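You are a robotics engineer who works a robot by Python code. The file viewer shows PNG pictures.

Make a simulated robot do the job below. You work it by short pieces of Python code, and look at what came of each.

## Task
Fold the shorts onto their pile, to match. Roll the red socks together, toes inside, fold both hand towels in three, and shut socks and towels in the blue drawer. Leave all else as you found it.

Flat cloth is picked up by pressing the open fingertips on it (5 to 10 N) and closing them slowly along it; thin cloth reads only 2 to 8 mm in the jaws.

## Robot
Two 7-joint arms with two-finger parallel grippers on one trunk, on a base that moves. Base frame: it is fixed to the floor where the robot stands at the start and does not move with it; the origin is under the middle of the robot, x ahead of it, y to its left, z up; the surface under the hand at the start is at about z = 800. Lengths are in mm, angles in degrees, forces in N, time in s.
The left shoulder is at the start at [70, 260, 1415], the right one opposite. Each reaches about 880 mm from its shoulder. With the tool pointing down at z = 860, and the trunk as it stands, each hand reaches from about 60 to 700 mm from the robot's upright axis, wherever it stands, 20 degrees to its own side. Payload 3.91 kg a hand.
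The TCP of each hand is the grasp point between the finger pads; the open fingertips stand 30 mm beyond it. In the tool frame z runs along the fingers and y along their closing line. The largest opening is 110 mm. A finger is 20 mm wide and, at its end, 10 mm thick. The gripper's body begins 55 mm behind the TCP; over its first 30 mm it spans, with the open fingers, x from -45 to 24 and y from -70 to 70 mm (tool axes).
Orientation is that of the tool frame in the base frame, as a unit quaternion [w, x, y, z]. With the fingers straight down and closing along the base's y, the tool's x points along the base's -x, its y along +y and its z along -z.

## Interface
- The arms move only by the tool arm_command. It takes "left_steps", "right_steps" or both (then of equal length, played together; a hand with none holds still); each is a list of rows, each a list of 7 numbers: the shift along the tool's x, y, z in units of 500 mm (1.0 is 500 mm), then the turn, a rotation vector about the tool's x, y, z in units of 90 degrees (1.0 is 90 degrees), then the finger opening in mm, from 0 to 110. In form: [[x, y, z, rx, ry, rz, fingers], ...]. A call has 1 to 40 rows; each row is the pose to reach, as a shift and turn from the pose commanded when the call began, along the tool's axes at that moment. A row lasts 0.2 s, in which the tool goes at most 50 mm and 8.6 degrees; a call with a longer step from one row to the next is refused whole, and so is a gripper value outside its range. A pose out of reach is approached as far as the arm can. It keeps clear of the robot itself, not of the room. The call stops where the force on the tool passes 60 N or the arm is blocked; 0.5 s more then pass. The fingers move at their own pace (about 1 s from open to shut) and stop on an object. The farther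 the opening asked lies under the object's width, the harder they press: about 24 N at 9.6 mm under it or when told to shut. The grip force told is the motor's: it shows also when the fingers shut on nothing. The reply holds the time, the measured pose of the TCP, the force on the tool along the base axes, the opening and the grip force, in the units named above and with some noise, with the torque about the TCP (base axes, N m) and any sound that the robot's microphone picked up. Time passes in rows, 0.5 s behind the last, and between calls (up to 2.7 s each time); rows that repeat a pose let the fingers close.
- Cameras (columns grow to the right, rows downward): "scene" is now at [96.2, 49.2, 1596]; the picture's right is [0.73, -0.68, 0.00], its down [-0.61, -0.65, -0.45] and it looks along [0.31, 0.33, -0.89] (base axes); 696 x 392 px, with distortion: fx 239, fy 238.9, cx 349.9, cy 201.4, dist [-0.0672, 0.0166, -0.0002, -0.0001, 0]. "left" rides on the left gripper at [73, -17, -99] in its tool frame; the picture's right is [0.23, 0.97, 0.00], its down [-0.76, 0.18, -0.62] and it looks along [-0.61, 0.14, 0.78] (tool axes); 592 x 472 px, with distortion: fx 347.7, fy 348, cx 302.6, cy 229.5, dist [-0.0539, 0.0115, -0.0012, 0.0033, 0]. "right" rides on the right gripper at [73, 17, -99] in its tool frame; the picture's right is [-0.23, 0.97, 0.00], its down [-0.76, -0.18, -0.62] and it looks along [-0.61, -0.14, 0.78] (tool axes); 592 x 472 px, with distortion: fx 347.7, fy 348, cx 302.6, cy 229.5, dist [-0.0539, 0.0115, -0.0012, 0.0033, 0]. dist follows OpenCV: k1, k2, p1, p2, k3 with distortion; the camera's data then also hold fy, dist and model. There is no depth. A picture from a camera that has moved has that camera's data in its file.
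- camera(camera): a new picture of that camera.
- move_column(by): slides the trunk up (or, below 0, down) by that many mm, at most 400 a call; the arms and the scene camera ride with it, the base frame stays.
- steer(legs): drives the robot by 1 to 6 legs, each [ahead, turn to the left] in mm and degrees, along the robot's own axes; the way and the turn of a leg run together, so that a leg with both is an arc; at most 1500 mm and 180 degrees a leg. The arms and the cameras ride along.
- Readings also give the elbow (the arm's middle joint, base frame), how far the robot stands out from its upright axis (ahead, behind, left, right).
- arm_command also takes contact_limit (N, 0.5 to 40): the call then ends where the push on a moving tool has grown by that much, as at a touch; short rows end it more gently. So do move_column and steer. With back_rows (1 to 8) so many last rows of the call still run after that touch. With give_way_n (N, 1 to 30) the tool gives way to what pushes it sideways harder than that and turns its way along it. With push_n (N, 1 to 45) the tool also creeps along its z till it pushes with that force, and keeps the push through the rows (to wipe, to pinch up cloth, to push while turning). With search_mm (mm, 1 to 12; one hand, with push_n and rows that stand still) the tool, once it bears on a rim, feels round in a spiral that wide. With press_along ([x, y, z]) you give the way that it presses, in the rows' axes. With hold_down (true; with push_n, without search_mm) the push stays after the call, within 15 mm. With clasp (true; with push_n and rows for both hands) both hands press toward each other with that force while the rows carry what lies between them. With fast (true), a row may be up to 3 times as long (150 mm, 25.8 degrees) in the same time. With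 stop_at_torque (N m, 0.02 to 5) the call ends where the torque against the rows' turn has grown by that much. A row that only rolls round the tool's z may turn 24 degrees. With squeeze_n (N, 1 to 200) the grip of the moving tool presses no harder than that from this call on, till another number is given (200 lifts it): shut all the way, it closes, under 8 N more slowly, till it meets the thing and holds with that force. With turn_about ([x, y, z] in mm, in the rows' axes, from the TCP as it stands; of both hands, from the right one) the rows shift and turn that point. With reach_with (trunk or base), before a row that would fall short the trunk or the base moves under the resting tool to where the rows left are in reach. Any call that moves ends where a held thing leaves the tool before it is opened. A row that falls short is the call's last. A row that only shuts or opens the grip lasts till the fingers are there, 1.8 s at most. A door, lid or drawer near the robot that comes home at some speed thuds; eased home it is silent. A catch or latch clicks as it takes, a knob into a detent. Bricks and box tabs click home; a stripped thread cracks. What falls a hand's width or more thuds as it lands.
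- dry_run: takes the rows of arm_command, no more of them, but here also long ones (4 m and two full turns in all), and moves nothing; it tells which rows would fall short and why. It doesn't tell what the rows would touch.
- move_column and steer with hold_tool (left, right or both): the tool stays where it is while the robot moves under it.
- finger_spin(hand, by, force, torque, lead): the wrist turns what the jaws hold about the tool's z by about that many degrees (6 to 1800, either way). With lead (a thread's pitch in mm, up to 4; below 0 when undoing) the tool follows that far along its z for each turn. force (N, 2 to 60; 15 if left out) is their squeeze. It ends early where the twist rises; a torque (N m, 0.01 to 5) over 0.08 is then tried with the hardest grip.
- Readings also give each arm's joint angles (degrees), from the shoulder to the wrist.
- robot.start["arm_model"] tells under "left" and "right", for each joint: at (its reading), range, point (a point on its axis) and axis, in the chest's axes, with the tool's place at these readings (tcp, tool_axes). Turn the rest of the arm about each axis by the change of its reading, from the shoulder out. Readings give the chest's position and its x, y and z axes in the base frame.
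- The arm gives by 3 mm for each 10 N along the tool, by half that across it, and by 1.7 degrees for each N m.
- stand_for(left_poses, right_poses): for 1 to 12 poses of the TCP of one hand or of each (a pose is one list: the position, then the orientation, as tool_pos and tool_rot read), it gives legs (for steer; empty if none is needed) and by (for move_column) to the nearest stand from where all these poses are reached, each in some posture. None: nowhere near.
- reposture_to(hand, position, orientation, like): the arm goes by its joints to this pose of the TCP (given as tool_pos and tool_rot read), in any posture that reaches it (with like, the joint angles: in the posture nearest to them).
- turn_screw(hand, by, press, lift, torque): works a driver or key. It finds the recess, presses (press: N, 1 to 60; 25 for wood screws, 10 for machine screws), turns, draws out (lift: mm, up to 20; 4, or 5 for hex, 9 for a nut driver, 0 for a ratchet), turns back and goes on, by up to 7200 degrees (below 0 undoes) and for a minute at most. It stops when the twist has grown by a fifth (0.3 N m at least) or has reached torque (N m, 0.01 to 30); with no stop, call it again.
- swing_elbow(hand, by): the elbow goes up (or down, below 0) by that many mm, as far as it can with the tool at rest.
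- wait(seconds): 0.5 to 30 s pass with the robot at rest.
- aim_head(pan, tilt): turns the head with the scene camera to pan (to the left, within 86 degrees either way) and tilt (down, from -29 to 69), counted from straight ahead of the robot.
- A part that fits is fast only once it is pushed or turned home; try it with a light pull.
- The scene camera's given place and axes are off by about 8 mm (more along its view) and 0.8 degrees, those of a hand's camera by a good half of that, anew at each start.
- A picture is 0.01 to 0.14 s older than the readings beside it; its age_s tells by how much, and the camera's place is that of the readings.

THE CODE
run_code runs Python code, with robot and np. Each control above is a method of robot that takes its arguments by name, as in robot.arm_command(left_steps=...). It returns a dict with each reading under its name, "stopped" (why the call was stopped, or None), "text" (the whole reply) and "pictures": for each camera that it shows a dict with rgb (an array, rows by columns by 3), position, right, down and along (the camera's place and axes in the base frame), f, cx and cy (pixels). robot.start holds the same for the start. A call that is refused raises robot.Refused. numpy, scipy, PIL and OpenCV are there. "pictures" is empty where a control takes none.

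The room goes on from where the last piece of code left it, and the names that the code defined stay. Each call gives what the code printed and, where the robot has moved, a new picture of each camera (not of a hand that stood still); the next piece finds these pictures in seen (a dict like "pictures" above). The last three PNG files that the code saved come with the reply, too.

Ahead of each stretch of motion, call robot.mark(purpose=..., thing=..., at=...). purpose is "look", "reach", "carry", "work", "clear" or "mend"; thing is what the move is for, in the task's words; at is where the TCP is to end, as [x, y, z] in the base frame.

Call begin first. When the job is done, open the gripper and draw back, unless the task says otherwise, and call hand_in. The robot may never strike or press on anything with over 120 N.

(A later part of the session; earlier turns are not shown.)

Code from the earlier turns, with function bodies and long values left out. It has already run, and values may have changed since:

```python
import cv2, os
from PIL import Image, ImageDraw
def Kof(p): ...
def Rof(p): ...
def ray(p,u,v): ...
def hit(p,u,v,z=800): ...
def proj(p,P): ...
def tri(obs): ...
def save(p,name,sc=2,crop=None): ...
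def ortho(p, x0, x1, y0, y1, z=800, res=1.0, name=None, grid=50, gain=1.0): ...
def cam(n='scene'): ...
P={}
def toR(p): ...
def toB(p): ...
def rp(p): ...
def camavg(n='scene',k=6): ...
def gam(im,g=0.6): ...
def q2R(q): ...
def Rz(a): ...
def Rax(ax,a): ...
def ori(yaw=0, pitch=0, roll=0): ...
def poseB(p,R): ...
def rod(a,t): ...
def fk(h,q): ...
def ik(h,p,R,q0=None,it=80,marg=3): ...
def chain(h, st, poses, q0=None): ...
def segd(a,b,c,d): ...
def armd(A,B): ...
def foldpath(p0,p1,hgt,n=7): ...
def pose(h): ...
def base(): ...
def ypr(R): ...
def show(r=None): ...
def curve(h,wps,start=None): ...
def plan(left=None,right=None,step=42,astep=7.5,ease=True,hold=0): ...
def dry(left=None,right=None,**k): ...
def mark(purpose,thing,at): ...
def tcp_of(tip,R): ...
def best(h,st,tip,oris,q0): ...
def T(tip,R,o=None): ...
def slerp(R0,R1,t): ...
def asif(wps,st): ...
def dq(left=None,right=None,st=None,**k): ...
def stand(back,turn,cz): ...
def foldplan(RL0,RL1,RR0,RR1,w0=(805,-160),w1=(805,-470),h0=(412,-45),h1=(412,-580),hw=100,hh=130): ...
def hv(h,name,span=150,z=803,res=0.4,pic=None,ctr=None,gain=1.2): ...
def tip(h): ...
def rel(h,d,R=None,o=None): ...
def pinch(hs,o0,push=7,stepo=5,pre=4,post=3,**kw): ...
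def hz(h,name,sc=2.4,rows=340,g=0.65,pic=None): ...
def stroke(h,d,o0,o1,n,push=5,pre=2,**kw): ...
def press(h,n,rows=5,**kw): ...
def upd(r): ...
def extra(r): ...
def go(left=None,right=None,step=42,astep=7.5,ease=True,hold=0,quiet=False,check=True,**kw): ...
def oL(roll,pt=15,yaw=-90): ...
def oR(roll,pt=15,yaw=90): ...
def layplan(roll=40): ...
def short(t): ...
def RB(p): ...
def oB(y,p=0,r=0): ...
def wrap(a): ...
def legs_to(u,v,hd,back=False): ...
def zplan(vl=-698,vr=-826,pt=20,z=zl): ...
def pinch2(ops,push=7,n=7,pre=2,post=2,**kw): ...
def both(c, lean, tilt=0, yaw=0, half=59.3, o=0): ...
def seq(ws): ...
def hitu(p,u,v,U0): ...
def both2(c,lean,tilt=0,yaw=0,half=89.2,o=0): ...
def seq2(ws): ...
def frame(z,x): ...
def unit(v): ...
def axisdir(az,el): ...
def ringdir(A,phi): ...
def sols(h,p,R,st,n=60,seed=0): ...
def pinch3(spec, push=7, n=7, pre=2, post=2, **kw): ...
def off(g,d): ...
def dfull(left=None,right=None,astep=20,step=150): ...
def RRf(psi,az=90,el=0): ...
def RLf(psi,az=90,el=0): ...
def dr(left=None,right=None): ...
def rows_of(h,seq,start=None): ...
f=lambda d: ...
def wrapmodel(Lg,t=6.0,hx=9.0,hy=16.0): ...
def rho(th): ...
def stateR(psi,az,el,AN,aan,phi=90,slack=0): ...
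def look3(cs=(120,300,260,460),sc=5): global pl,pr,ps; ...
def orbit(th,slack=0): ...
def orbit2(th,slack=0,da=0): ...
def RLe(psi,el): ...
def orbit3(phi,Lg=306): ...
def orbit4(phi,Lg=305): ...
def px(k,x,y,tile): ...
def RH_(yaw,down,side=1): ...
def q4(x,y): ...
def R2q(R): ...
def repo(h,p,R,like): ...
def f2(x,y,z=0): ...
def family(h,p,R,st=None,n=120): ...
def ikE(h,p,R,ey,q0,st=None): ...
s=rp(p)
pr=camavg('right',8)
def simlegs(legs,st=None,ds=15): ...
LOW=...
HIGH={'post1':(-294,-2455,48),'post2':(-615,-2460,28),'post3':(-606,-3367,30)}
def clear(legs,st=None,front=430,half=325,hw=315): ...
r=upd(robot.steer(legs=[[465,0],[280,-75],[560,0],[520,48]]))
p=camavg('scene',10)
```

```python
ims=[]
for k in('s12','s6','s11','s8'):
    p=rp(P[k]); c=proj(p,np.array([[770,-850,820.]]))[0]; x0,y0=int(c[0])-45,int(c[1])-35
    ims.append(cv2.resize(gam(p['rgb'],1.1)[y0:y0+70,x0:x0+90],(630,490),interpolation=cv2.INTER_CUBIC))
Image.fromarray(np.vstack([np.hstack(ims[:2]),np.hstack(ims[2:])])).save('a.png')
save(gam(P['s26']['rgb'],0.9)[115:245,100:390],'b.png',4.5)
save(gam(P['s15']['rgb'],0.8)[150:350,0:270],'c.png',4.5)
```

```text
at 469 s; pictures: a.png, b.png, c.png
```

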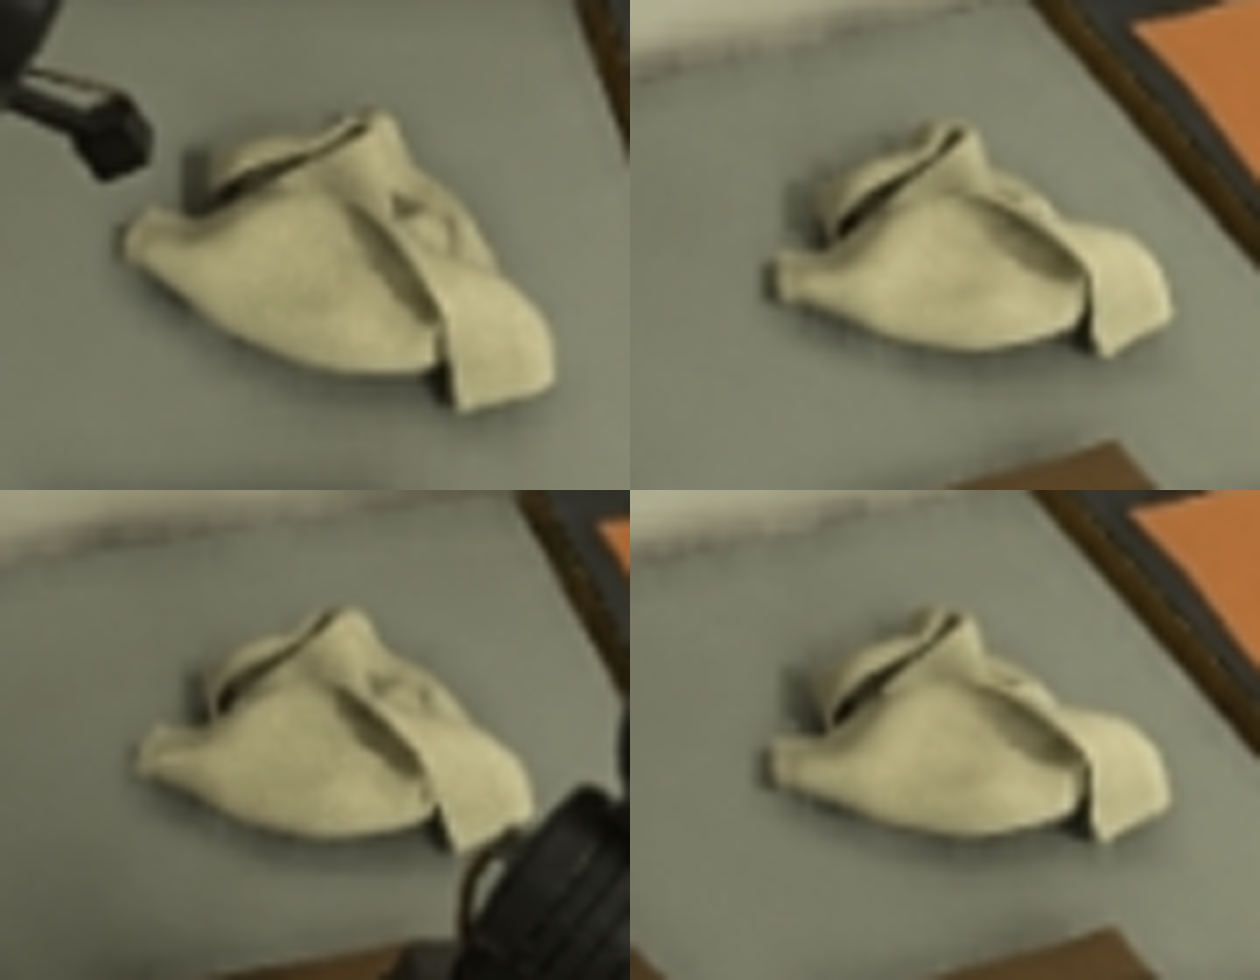

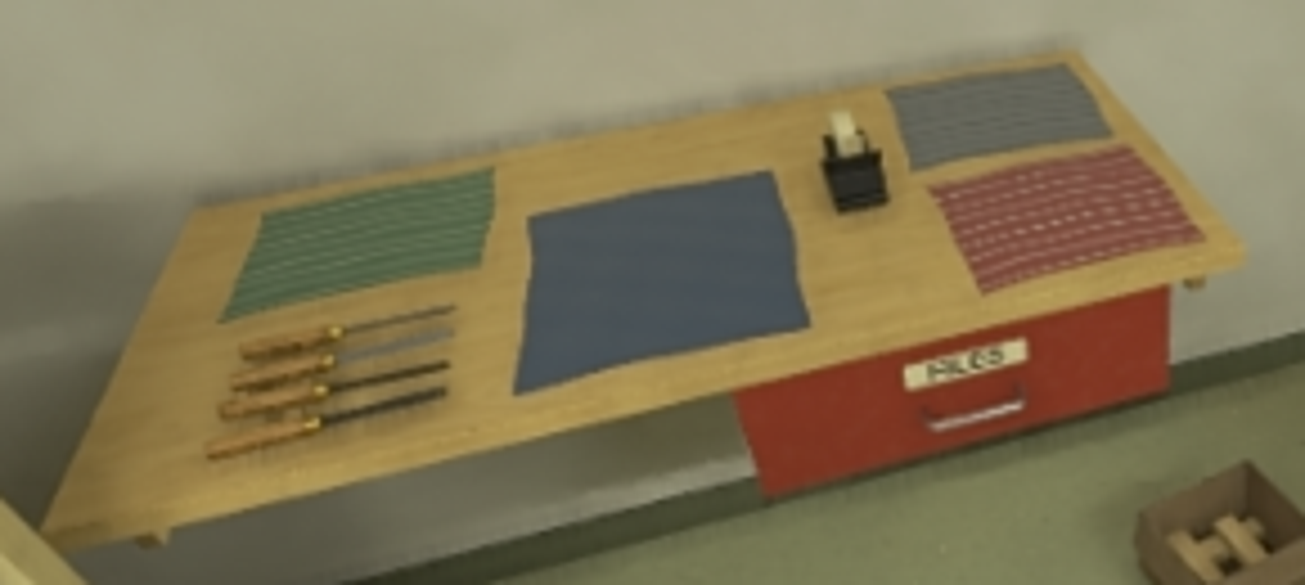

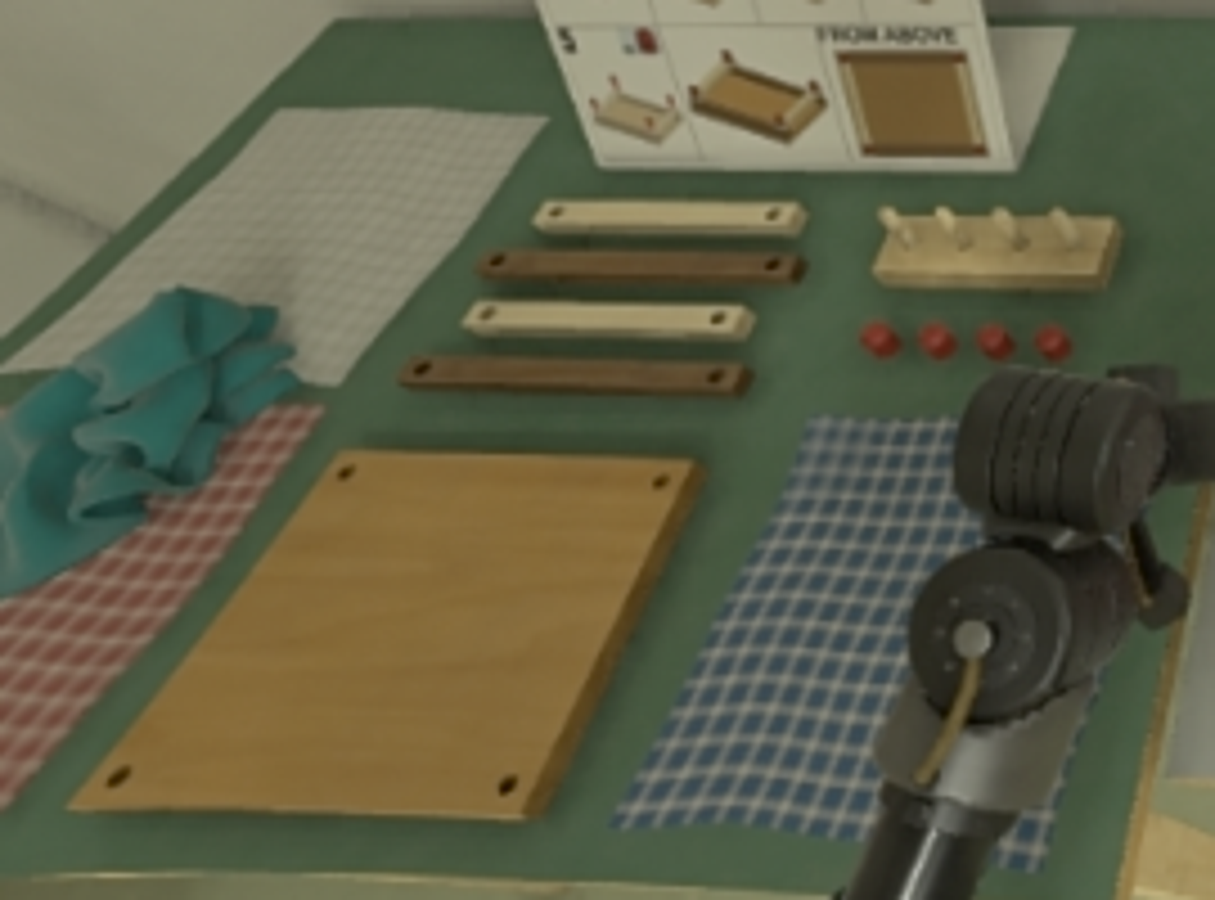

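```python
save(gam(P['s9']['rgb'],0.9)[70:300,190:480],'a.png',4.5)
save(gam(P['s9']['rgb'],0.9)[100:340,440:696],'b.png',4.5)
save(gam(P['s24']['rgb'],0.9)[130:360,500:696],'c.png',5)
```

```text
at 469 s; pictures: a.png, b.png, c.png
```

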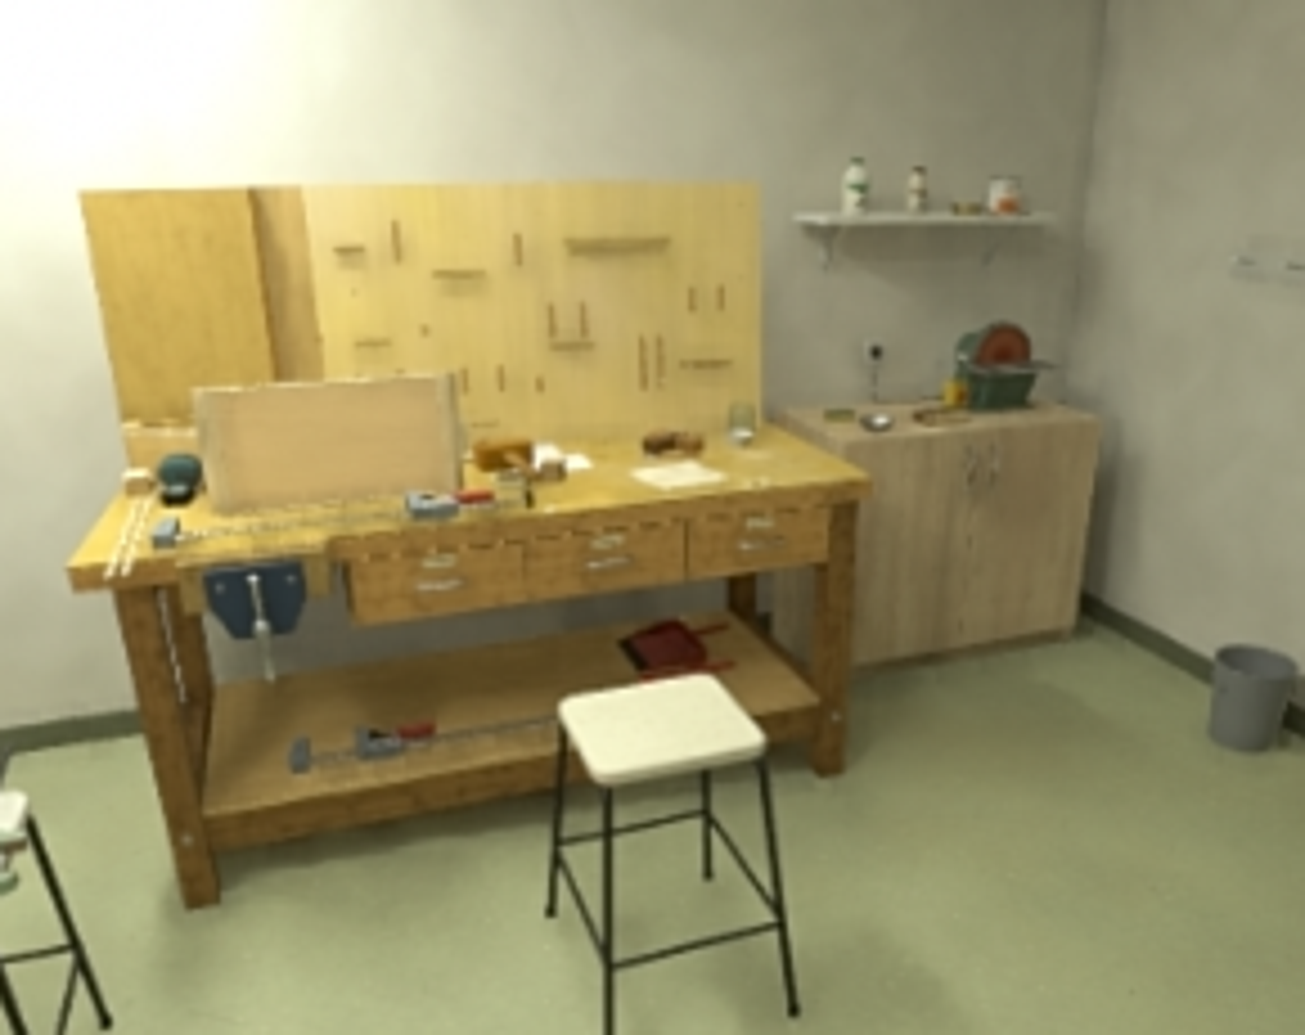

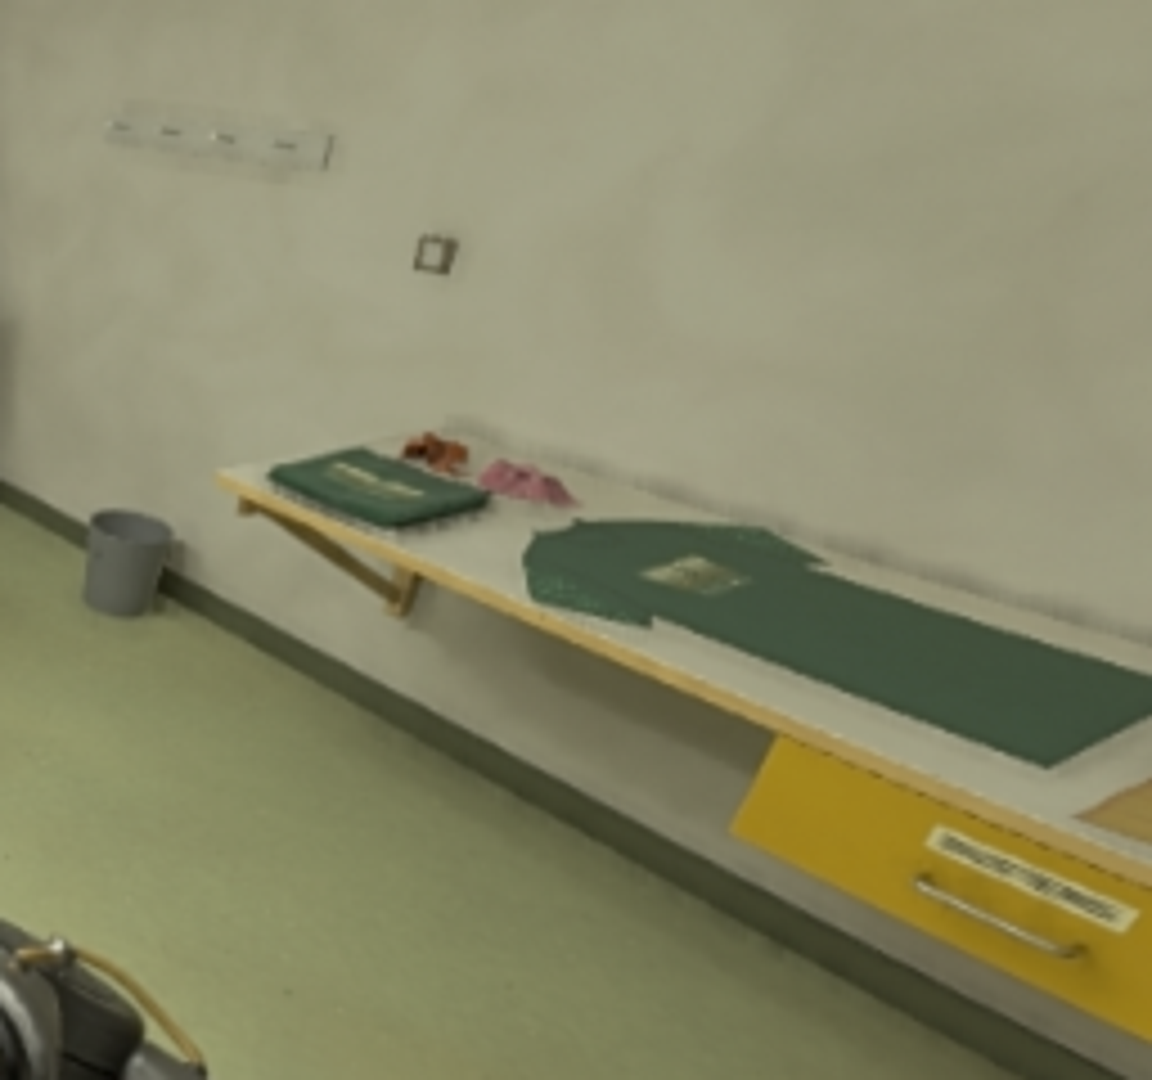

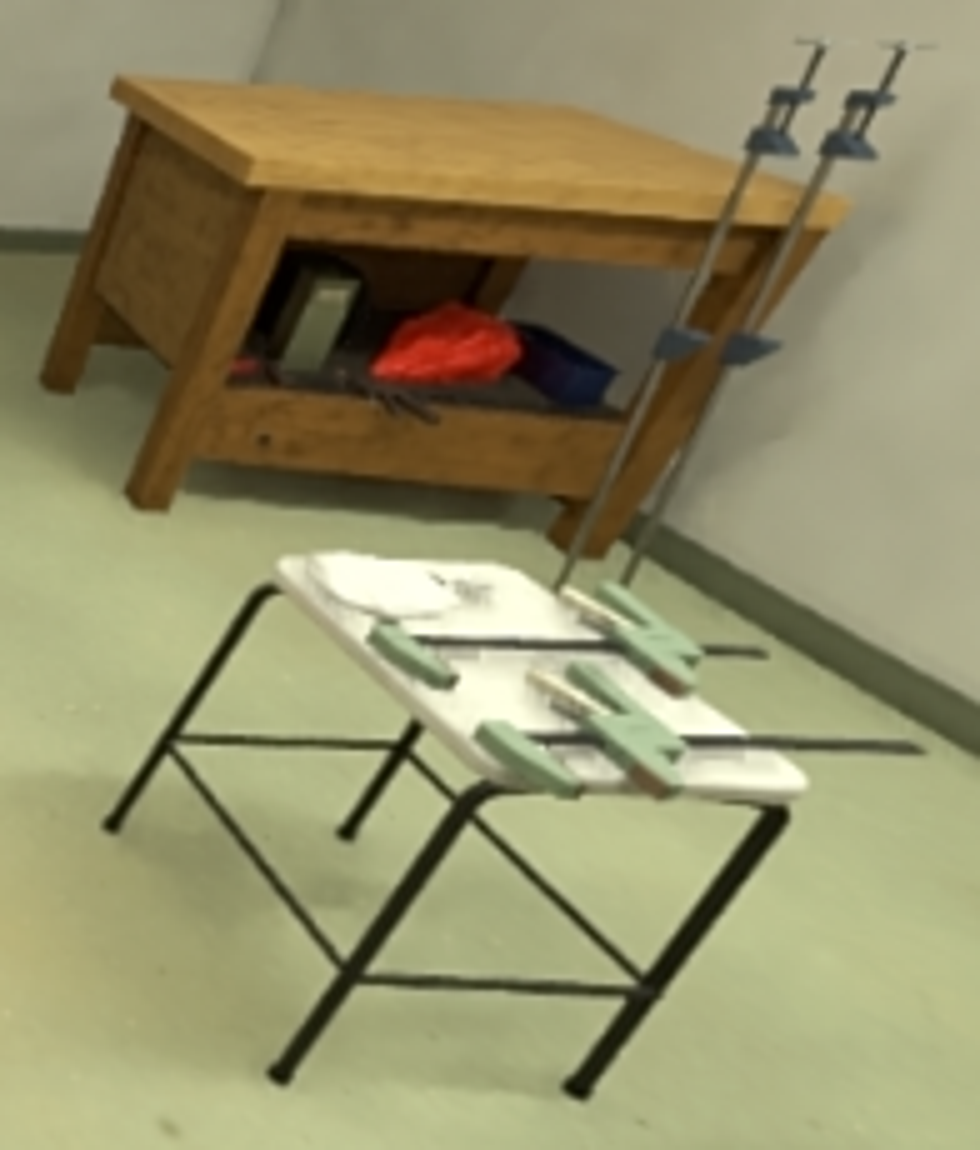

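```python
save(gam(P['r18']['rgb'],0.7)[0:110,30:240],'a.png',6)
s=rp(P['s2']); 
ortho(s,-500,150,1550,2300,z=830,res=1.0,name='b.png',grid=100,gain=1.3)
s=rp(P['s25']); ortho(s,300,980,-1800,-1150,z=830,res=0.9,name='c.png',grid=100,gain=1.1)
print('shelf corner',tri([(rp(P['s2']),1050/5-.5,160+298/5-.5),(rp(P['s10']),50+1117/5-.5,95+210/5-.5)]))
```

```text
shelf corner (array([   9.7, 1515.2,  784.7]), [0.07855285043188857, 0.07855285043188379])
at 469 s; pictures: a.png, b.png, c.png
```

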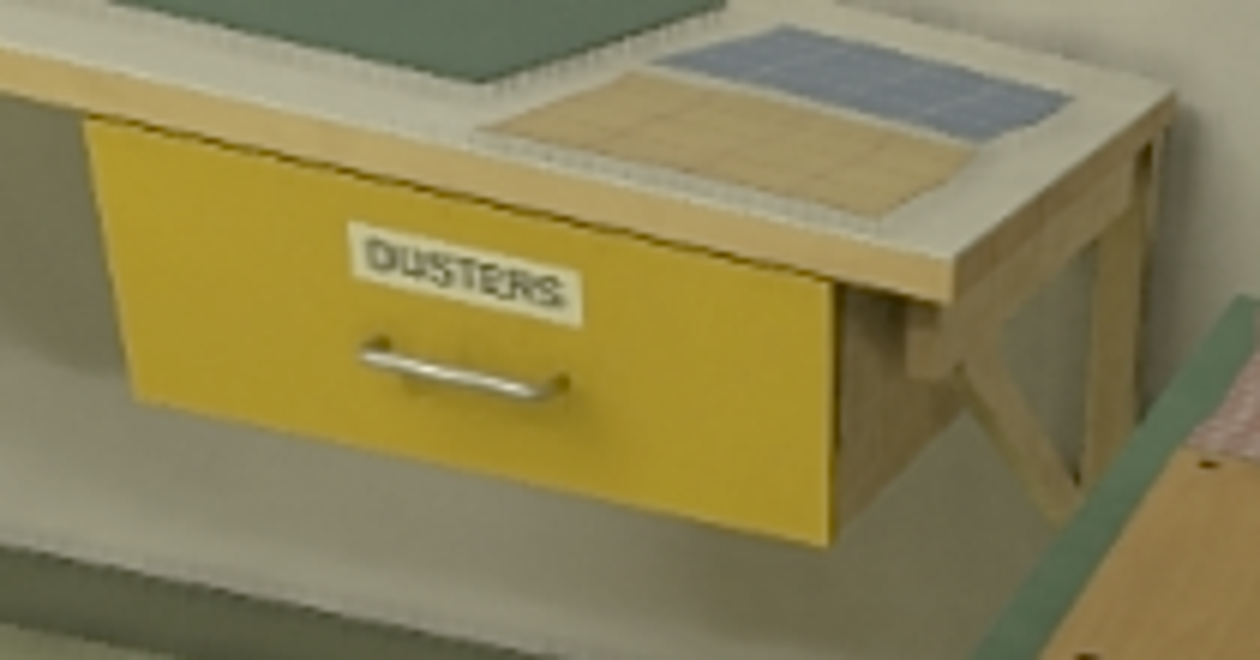

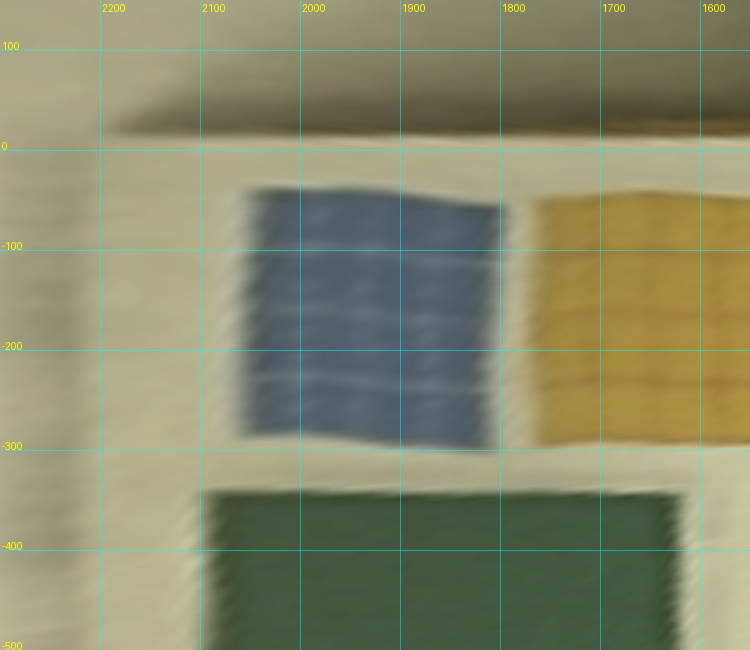

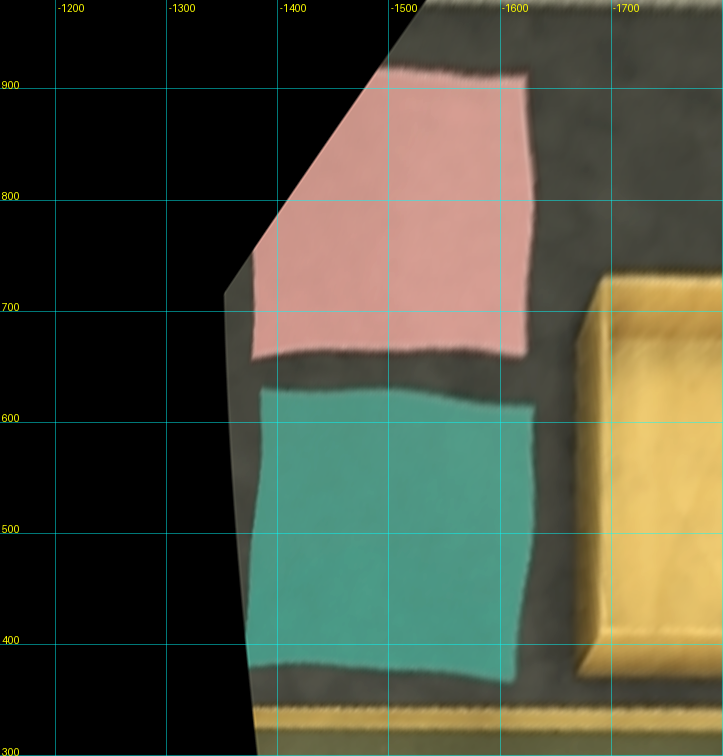

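```python
p=camavg('scene',24); P['s26']=p; s=rp(p)
for nm,o1,o2 in(('R corner',(100+1243/4.5-.5,115+240/4.5-.5),(1101/2-.5,223/2-.5)),):
    print(tri([(s,*o1),(rp(P['s25']),*o2)]))
im=ortho(s,-1950,-500,-4200,-3480,z=835,res=1.0,name=None,gain=1.2)
Image.fromarray(np.ascontiguousarray(np.rot90(im,1))).save('a.png')
def c45(x,y): return hit(s,100+x/4.5-.5,115+y/4.5-.5,835)[:2]
for nm,cs in {'green':[(262,213),(495,168),(483,265),(220,322)],'grey':[(886,92),(1066,64),(1113,135),(912,170)],'red':[(926,187),(1131,146),(1205,240),(982,293)],'blue':[(528,217),(773,170),(811,326),(514,394)]}.items():
    X=np.array([c45(*c) for c in cs]); print(nm,X.round().tolist(),np.linalg.norm(X-np.roll(X,-1,0),axis=1).round())
```

```text
(array([-1858.6, -3542.6,   848.8]), [1.0569307347760688, 1.0569307347762054])
green [[-633.0, -4152.0], [-946.0, -4148.0], [-941.0, -3884.0], [-633.0, -3885.0]] [313. 264. 309. 267.]
grey [[-1533.0, -4154.0], [-1833.0, -4138.0], [-1816.0, -3883.0], [-1513.0, -3897.0]] [301. 257. 303. 257.]
red [[-1521.0, -3844.0], [-1828.0, -3842.0], [-1824.0, -3578.0], [-1523.0, -3577.0]] [308. 264. 300. 267.]
blue [[-995.0, -3984.0], [-1328.0, -3976.0], [-1318.0, -3592.0], [-986.0, -3598.0]] [333. 384. 332. 387.]
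at 469 s; pictures: a.png
```

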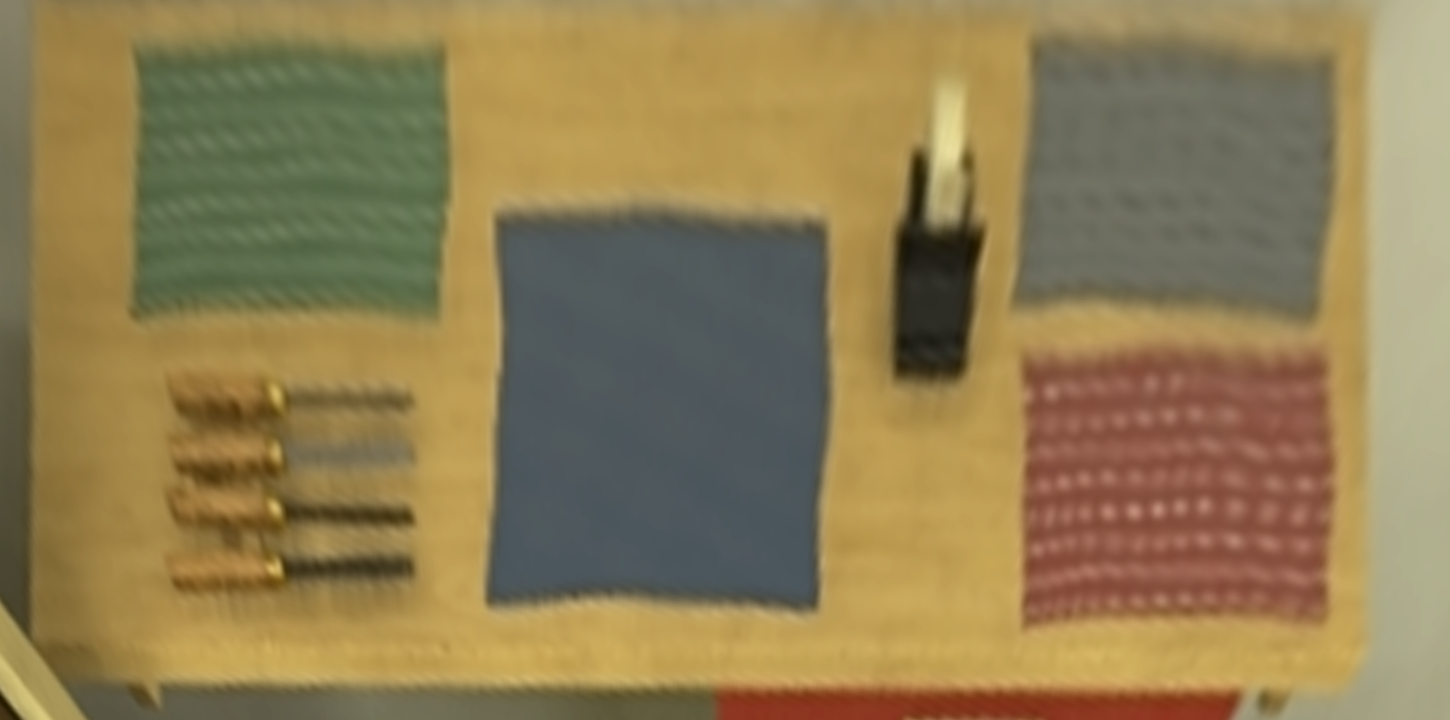

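```python
mark('look','hand towels',pose('right')[0])
r=upd(robot.steer(legs=[[0,-179]])); print(r['stopped'],base())
upd(robot.aim_head(pan=-8,tilt=18))
p=camavg('scene',16); P['s27']=p; save(gam(p['rgb'],0.85),'a.png',2)
save(gam(p['rgb'],0.8)[110:290,230:520],'b.png',4.5)
```

```text
None (np.float64(-1237.1), np.float64(-2407.9), 69.0, 1409.2)
at 477 s; pictures: scene, right, left, a.png, b.png
```

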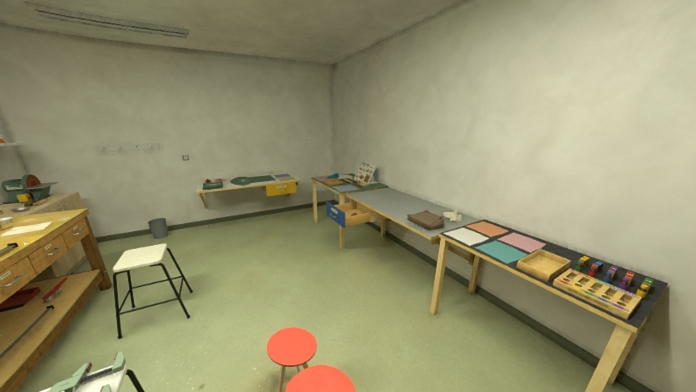

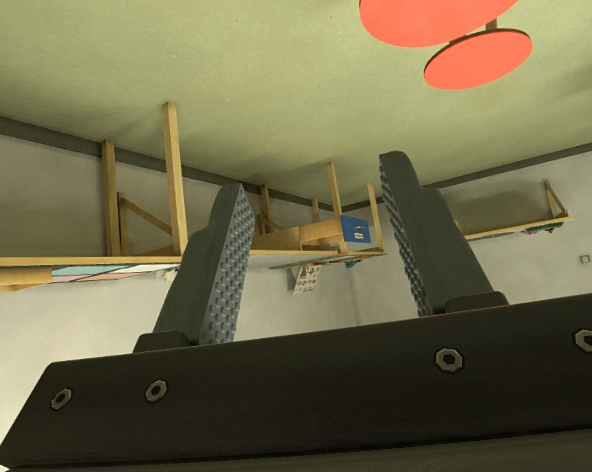

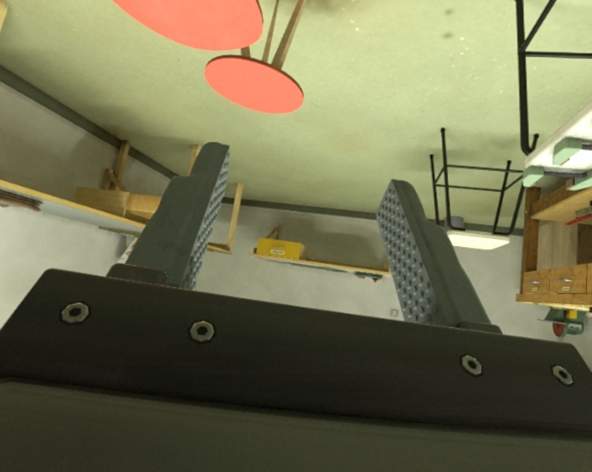

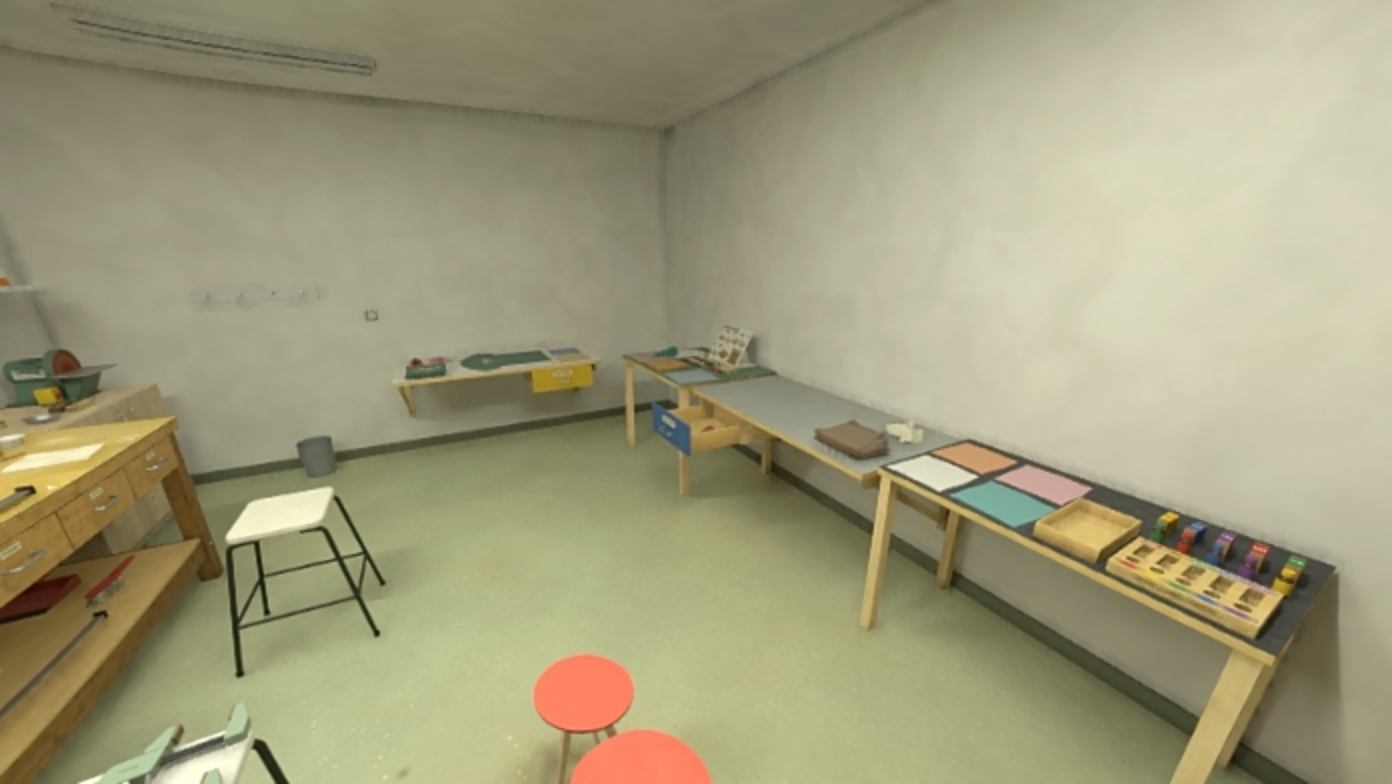

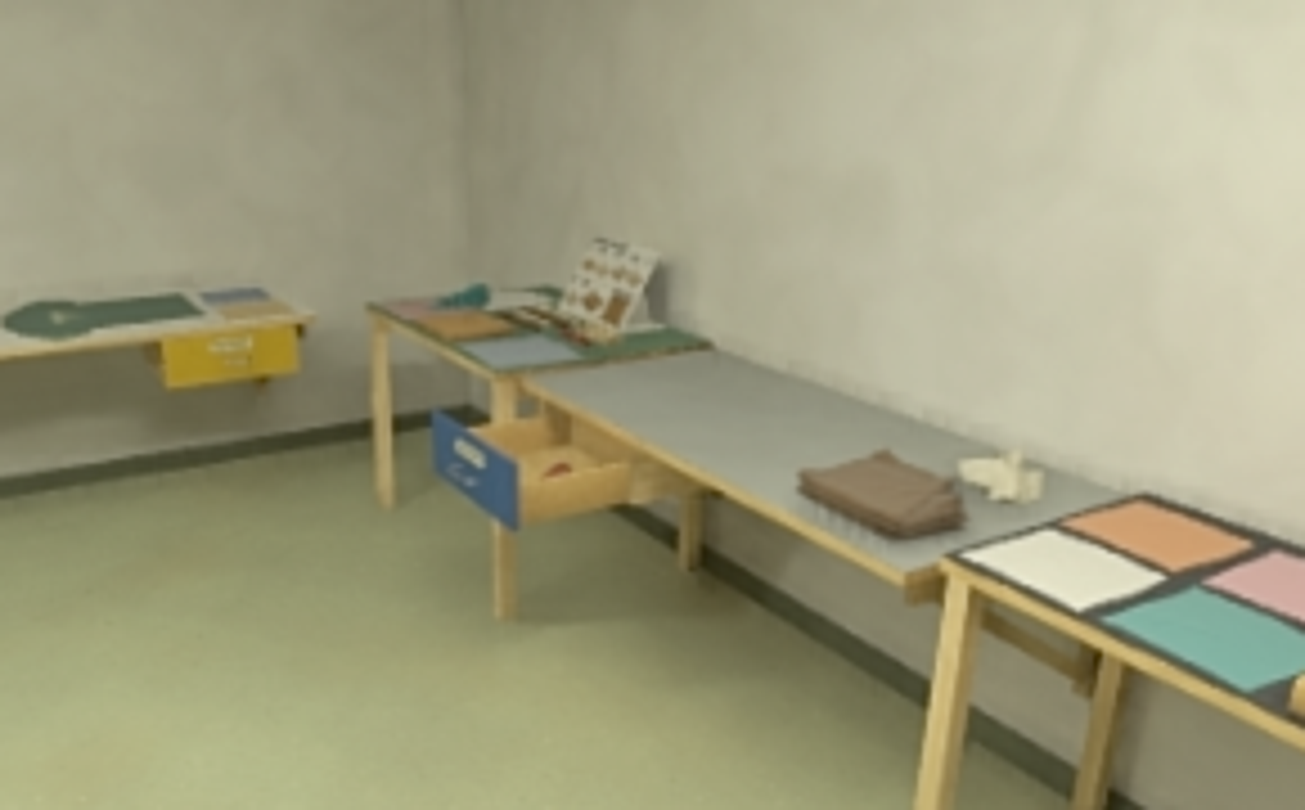

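```python
LOW.update({'blackleg':(400,-1090,30),'blackleg2':(401,-2166,30),'drawerR':(-54,-140,10),'drawerL':(-54,330,10),'handle':(-90,96,10),'greenleg':(224,428,30),'wstool':(-1680,-1020,15)})
for lg in([[520,-50],[560,0],[300,58],[800,0]],[[500,-49],[600,0],[280,55],[800,0]],[[480,-49],[620,0],[300,56],[820,0]]):
    print(lg,clear(lg))
```

```text
[[520, -50], [560, 0], [300, 58], [800, 0]] ({'foot1': 107, 'foot3': 89, 'seat': 47, 'footB': 416, 'footB2': 568, 'box': 991, 'batt': 770, 'bench': 764, 'blackleg': 100, 'blackleg2': 411, 'drawerR': 457, 'drawerL': 925, 'handle': 695, 'greenleg': 1015, 'wstool': 996, 'post1': 191, 'post2': 111, 'post3': 789}, array([  27., -883.,   77.]))
[[500, -49], [600, 0], [280, 55], [800, 0]] ({'foot1': 105, 'foot3': 93, 'seat': 48, 'footB': 414, 'footB2': 592, 'box': 991, 'batt': 770, 'bench': 764, 'blackleg': 68, 'blackleg2': 407, 'drawerR': 470, 'drawerL': 936, 'handle': 709, 'greenleg': 1019, 'wstool': 998, 'post1': 194, 'post2': 109, 'post3': 789}, array([  62., -891.,   75.]))
[[480, -49], [620, 0], [300, 56], [820, 0]] ({'foot1': 113, 'foot3': 100, 'seat': 57, 'footB': 422, 'footB2': 597, 'box': 991, 'batt': 770, 'bench': 764, 'blackleg': 67, 'blackleg2': 397, 'drawerR': 440, 'drawerL': 906, 'handle': 678, 'greenleg': 987, 'wstool': 1003, 'post1': 186, 'post2': 101, 'post3': 789}, array([  69., -860.,   76.]))
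at 477 s; pictures: none, as the robot has not moved
```

```python
mark('look','hand towels',[650,-850,1000])
r=upd(robot.steer(legs=[[515,-50],[565,0],[300,60],[790,0]])); show(r)
tgt=np.array([775,-855,830.])
for yaw,pt in((10,25),(20,30),(0,20)):
    Rk=ori(yaw,pt,0); camp=tgt-265*(Rk@unit([-0.22,0,1])); pk=camp-Rk@np.array([73,17,-99.])
    p0,R0_=pose('right'); W=[((p0+pk)/2+[0,0,25],slerp(R0_,Rk,0.5),100),(pk,Rk,100)]
    tt=dq(None,W); print(yaw,pt,pk.round(),tt)
    if tt.startswith('OK'): break
if tt.startswith('OK') and not r['stopped']:
    go(None,W)
    pr=camavg('right',6); P['r28']=pr; save(np.ascontiguousarray(gam(pr['rgb'],0.9)[0:330,60:560][::-1,::-1]),'a.png',2.6)
```

```text
left [-164.1 -442.2  974.9] ypr [79.2 43.  -0. ] open 67.1 grip 0.1 F [-0.   0.2  0.7] elb [-266. -858. 1043.] q [-20.   2.  -9. 129.  19. -65. -11.]
right [ 317.2 -534.   974.9] ypr [79.5 43.  -0.2] open 54.8 grip 0.1 F [ 1.2  1.3 -0.2] elb [ 256. -959. 1043.] q [-20.   2.  -8. 129.  16. -66. -10.]
base (np.float64(-1.0), np.float64(-878.3), 79.1, 1409.2) t 490.0
10 25 [ 726. -881.  982.] OK /14
left [-164.1 -441.3  974.7] ypr [79.1 43.   0.1] open 67.1 grip 0.1 F [ 0.2 -0.1  0.6] elb [-266. -858. 1043.] q [-20.   2.  -9. 129.  18. -66. -11.]
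right [ 726.6 -880.4  981.7] ypr [10.  25.   0.2] open 99.7 grip 0.1 F [0.3 1.6 0.5] elb [ 645. -867. 1462.] q [-41. 107. -57. 108.  16. -29. 165.]
base (np.float64(-1.1), np.float64(-878.3), 79.0, 1409.2) t 493.3
right joints allow a turn about the tool's z of: [10.0, -340.0]
at 493 s; pictures: scene, right, left, a.png
```

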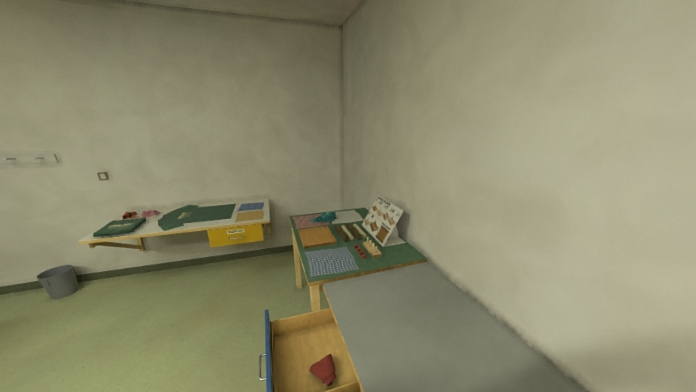

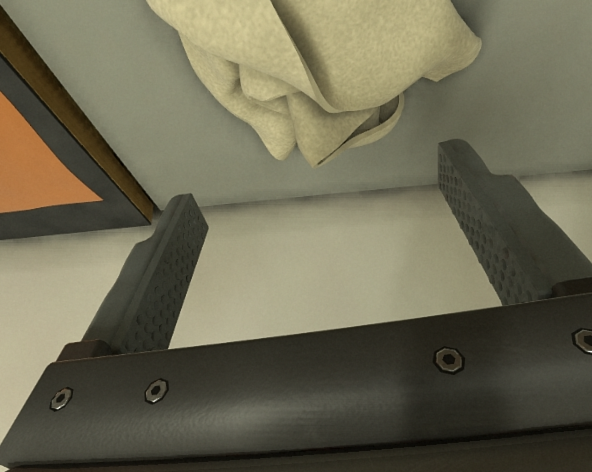

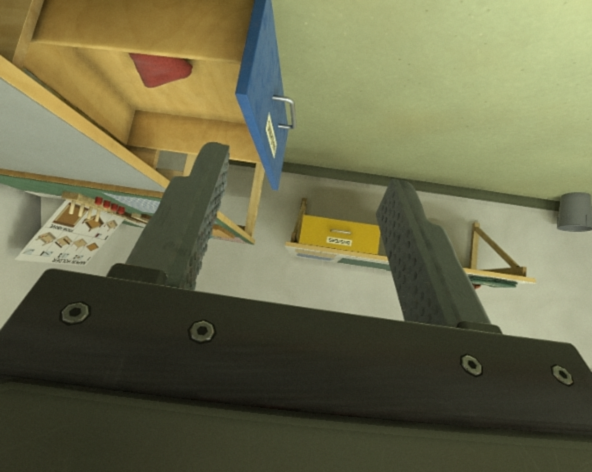

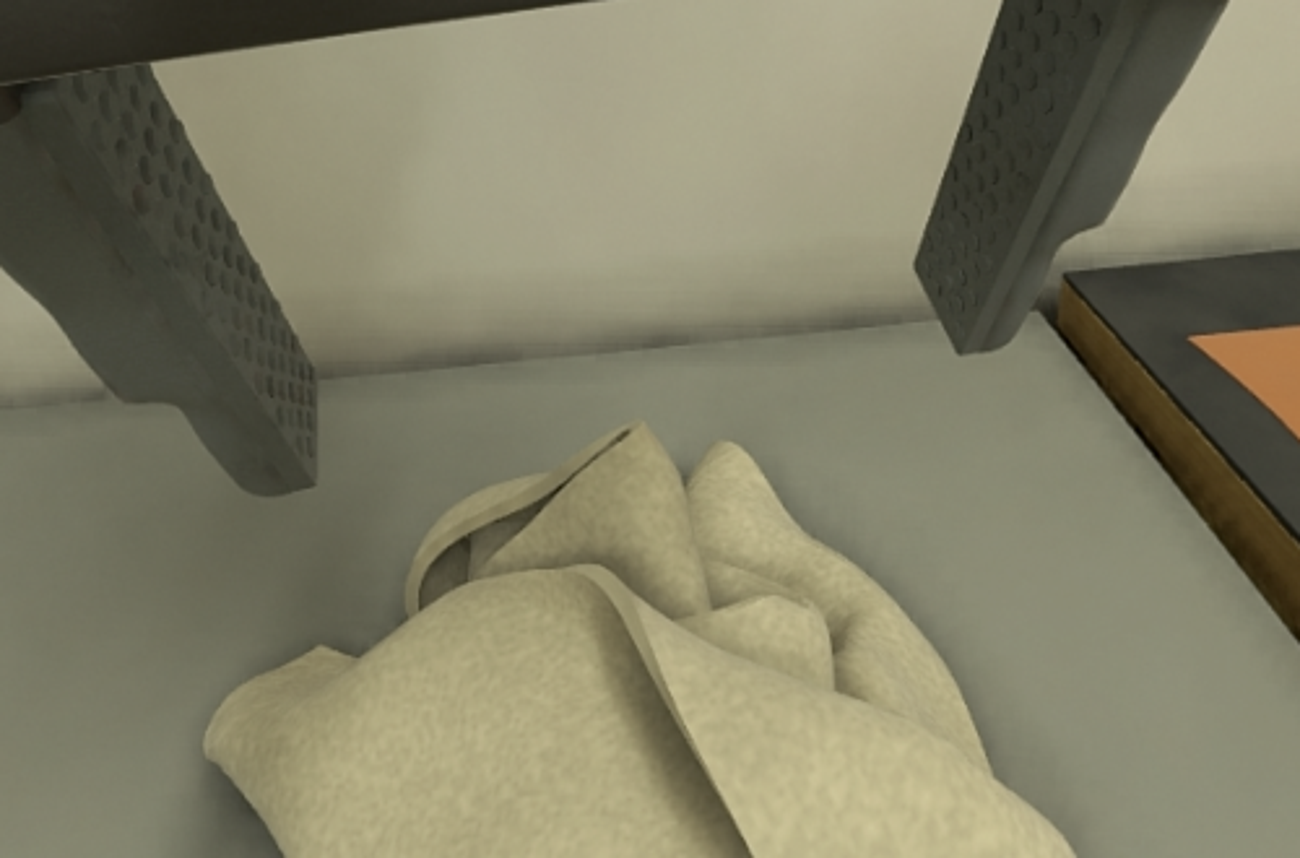

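```python
r28=rp(P['r28']); 
def sc(k,x,y,tile):
    p=rp(P[k]); c=proj(p,np.array([[770,-850,820.]]))[0]; x0,y0=int(c[0])-45,int(c[1])-35
    return (p,x0+(x-630*tile[0])/7-.5,y0+(y-490*tile[1])/7-.5)
def rr(x,y): return (r28,560-x/2.6-.5,330-y/2.6-.5)
print('flap peak',tri([rr(600,570),sc('s12',335,195,(0,0)),sc('s6',955,190,(1,0))]))
print('back peak',tri([rr(640,425),sc('s12',375,115,(0,0)),sc('s6',965,125,(1,0))]))
print('left corner',tri([rr(207,740),sc('s12',128,245,(0,0)),sc('s6',778,290,(1,0))]))
save(gam(P['r28']['rgb'],0.9)[0:200,120:500],'a.png',3.6)
save(gam(P['r28']['rgb'],0.8)[60:230,0:130],'b.png',5)
```

```text
flap peak (array([ 793.3, -851.6,  853.9]), [5.283714606275067, 4.891002467936695, 1.6211433860310007])
back peak (array([ 822.1, -867.7,  881.6]), [3.577423332115899, 5.225119668427515, 5.270213734074037])
left corner (array([ 782.5, -736.1,  815.5]), [3.5771468373805133, 4.967846985173152, 4.352329772892561])
at 493 s; pictures: a.png, b.png
```

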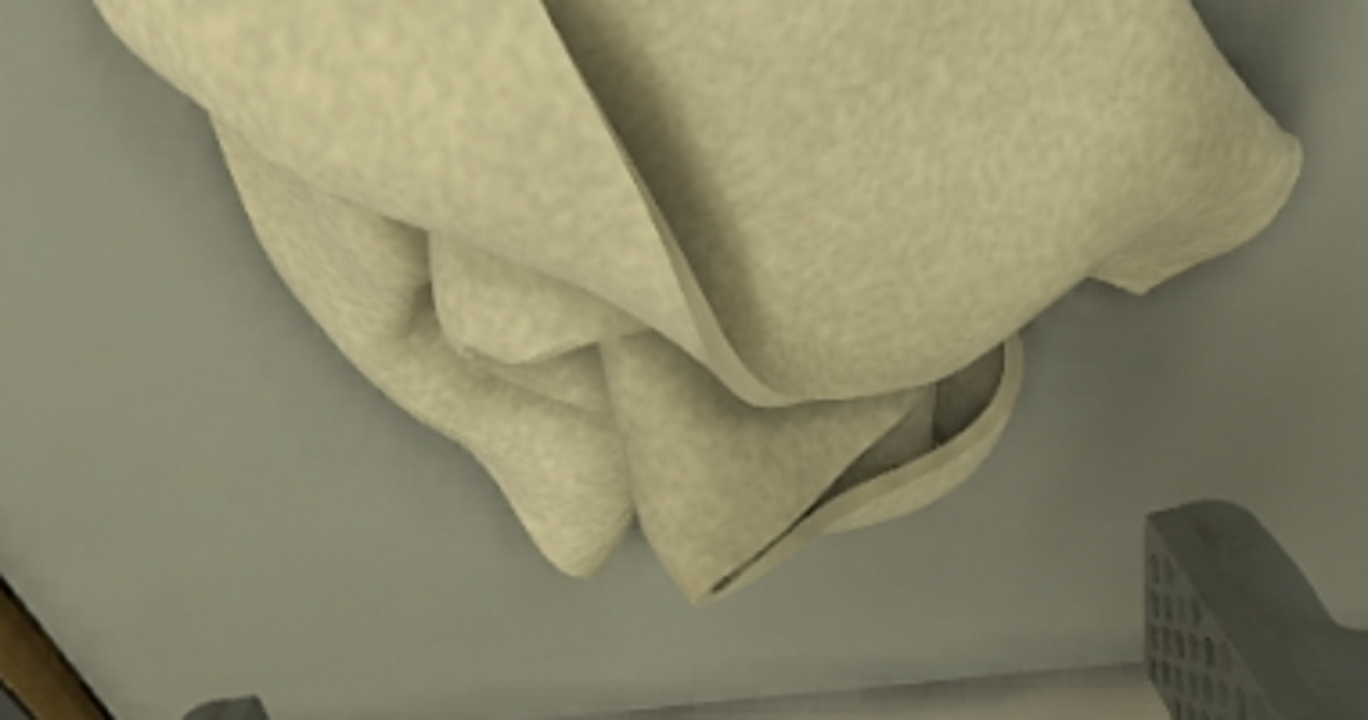

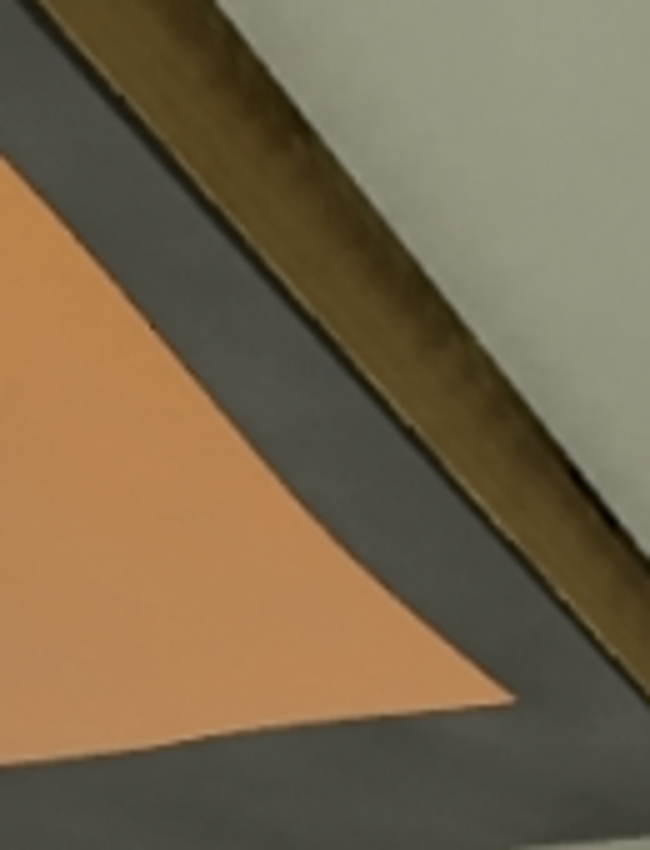

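```python
a=cam('scene'); b=cam('right')
save(a['rgb'],'a.png',2); save(b['rgb'],'b.png',2)
print(base(), pose('right')[0], pose('left')[0])
```

```text
(np.float64(-1.1), np.float64(-878.3), 79.0, 1409.2) [ 726.6 -880.4  981.7] [-164.1 -441.3  974.7]
at 493 s; pictures: a.png, b.png
```

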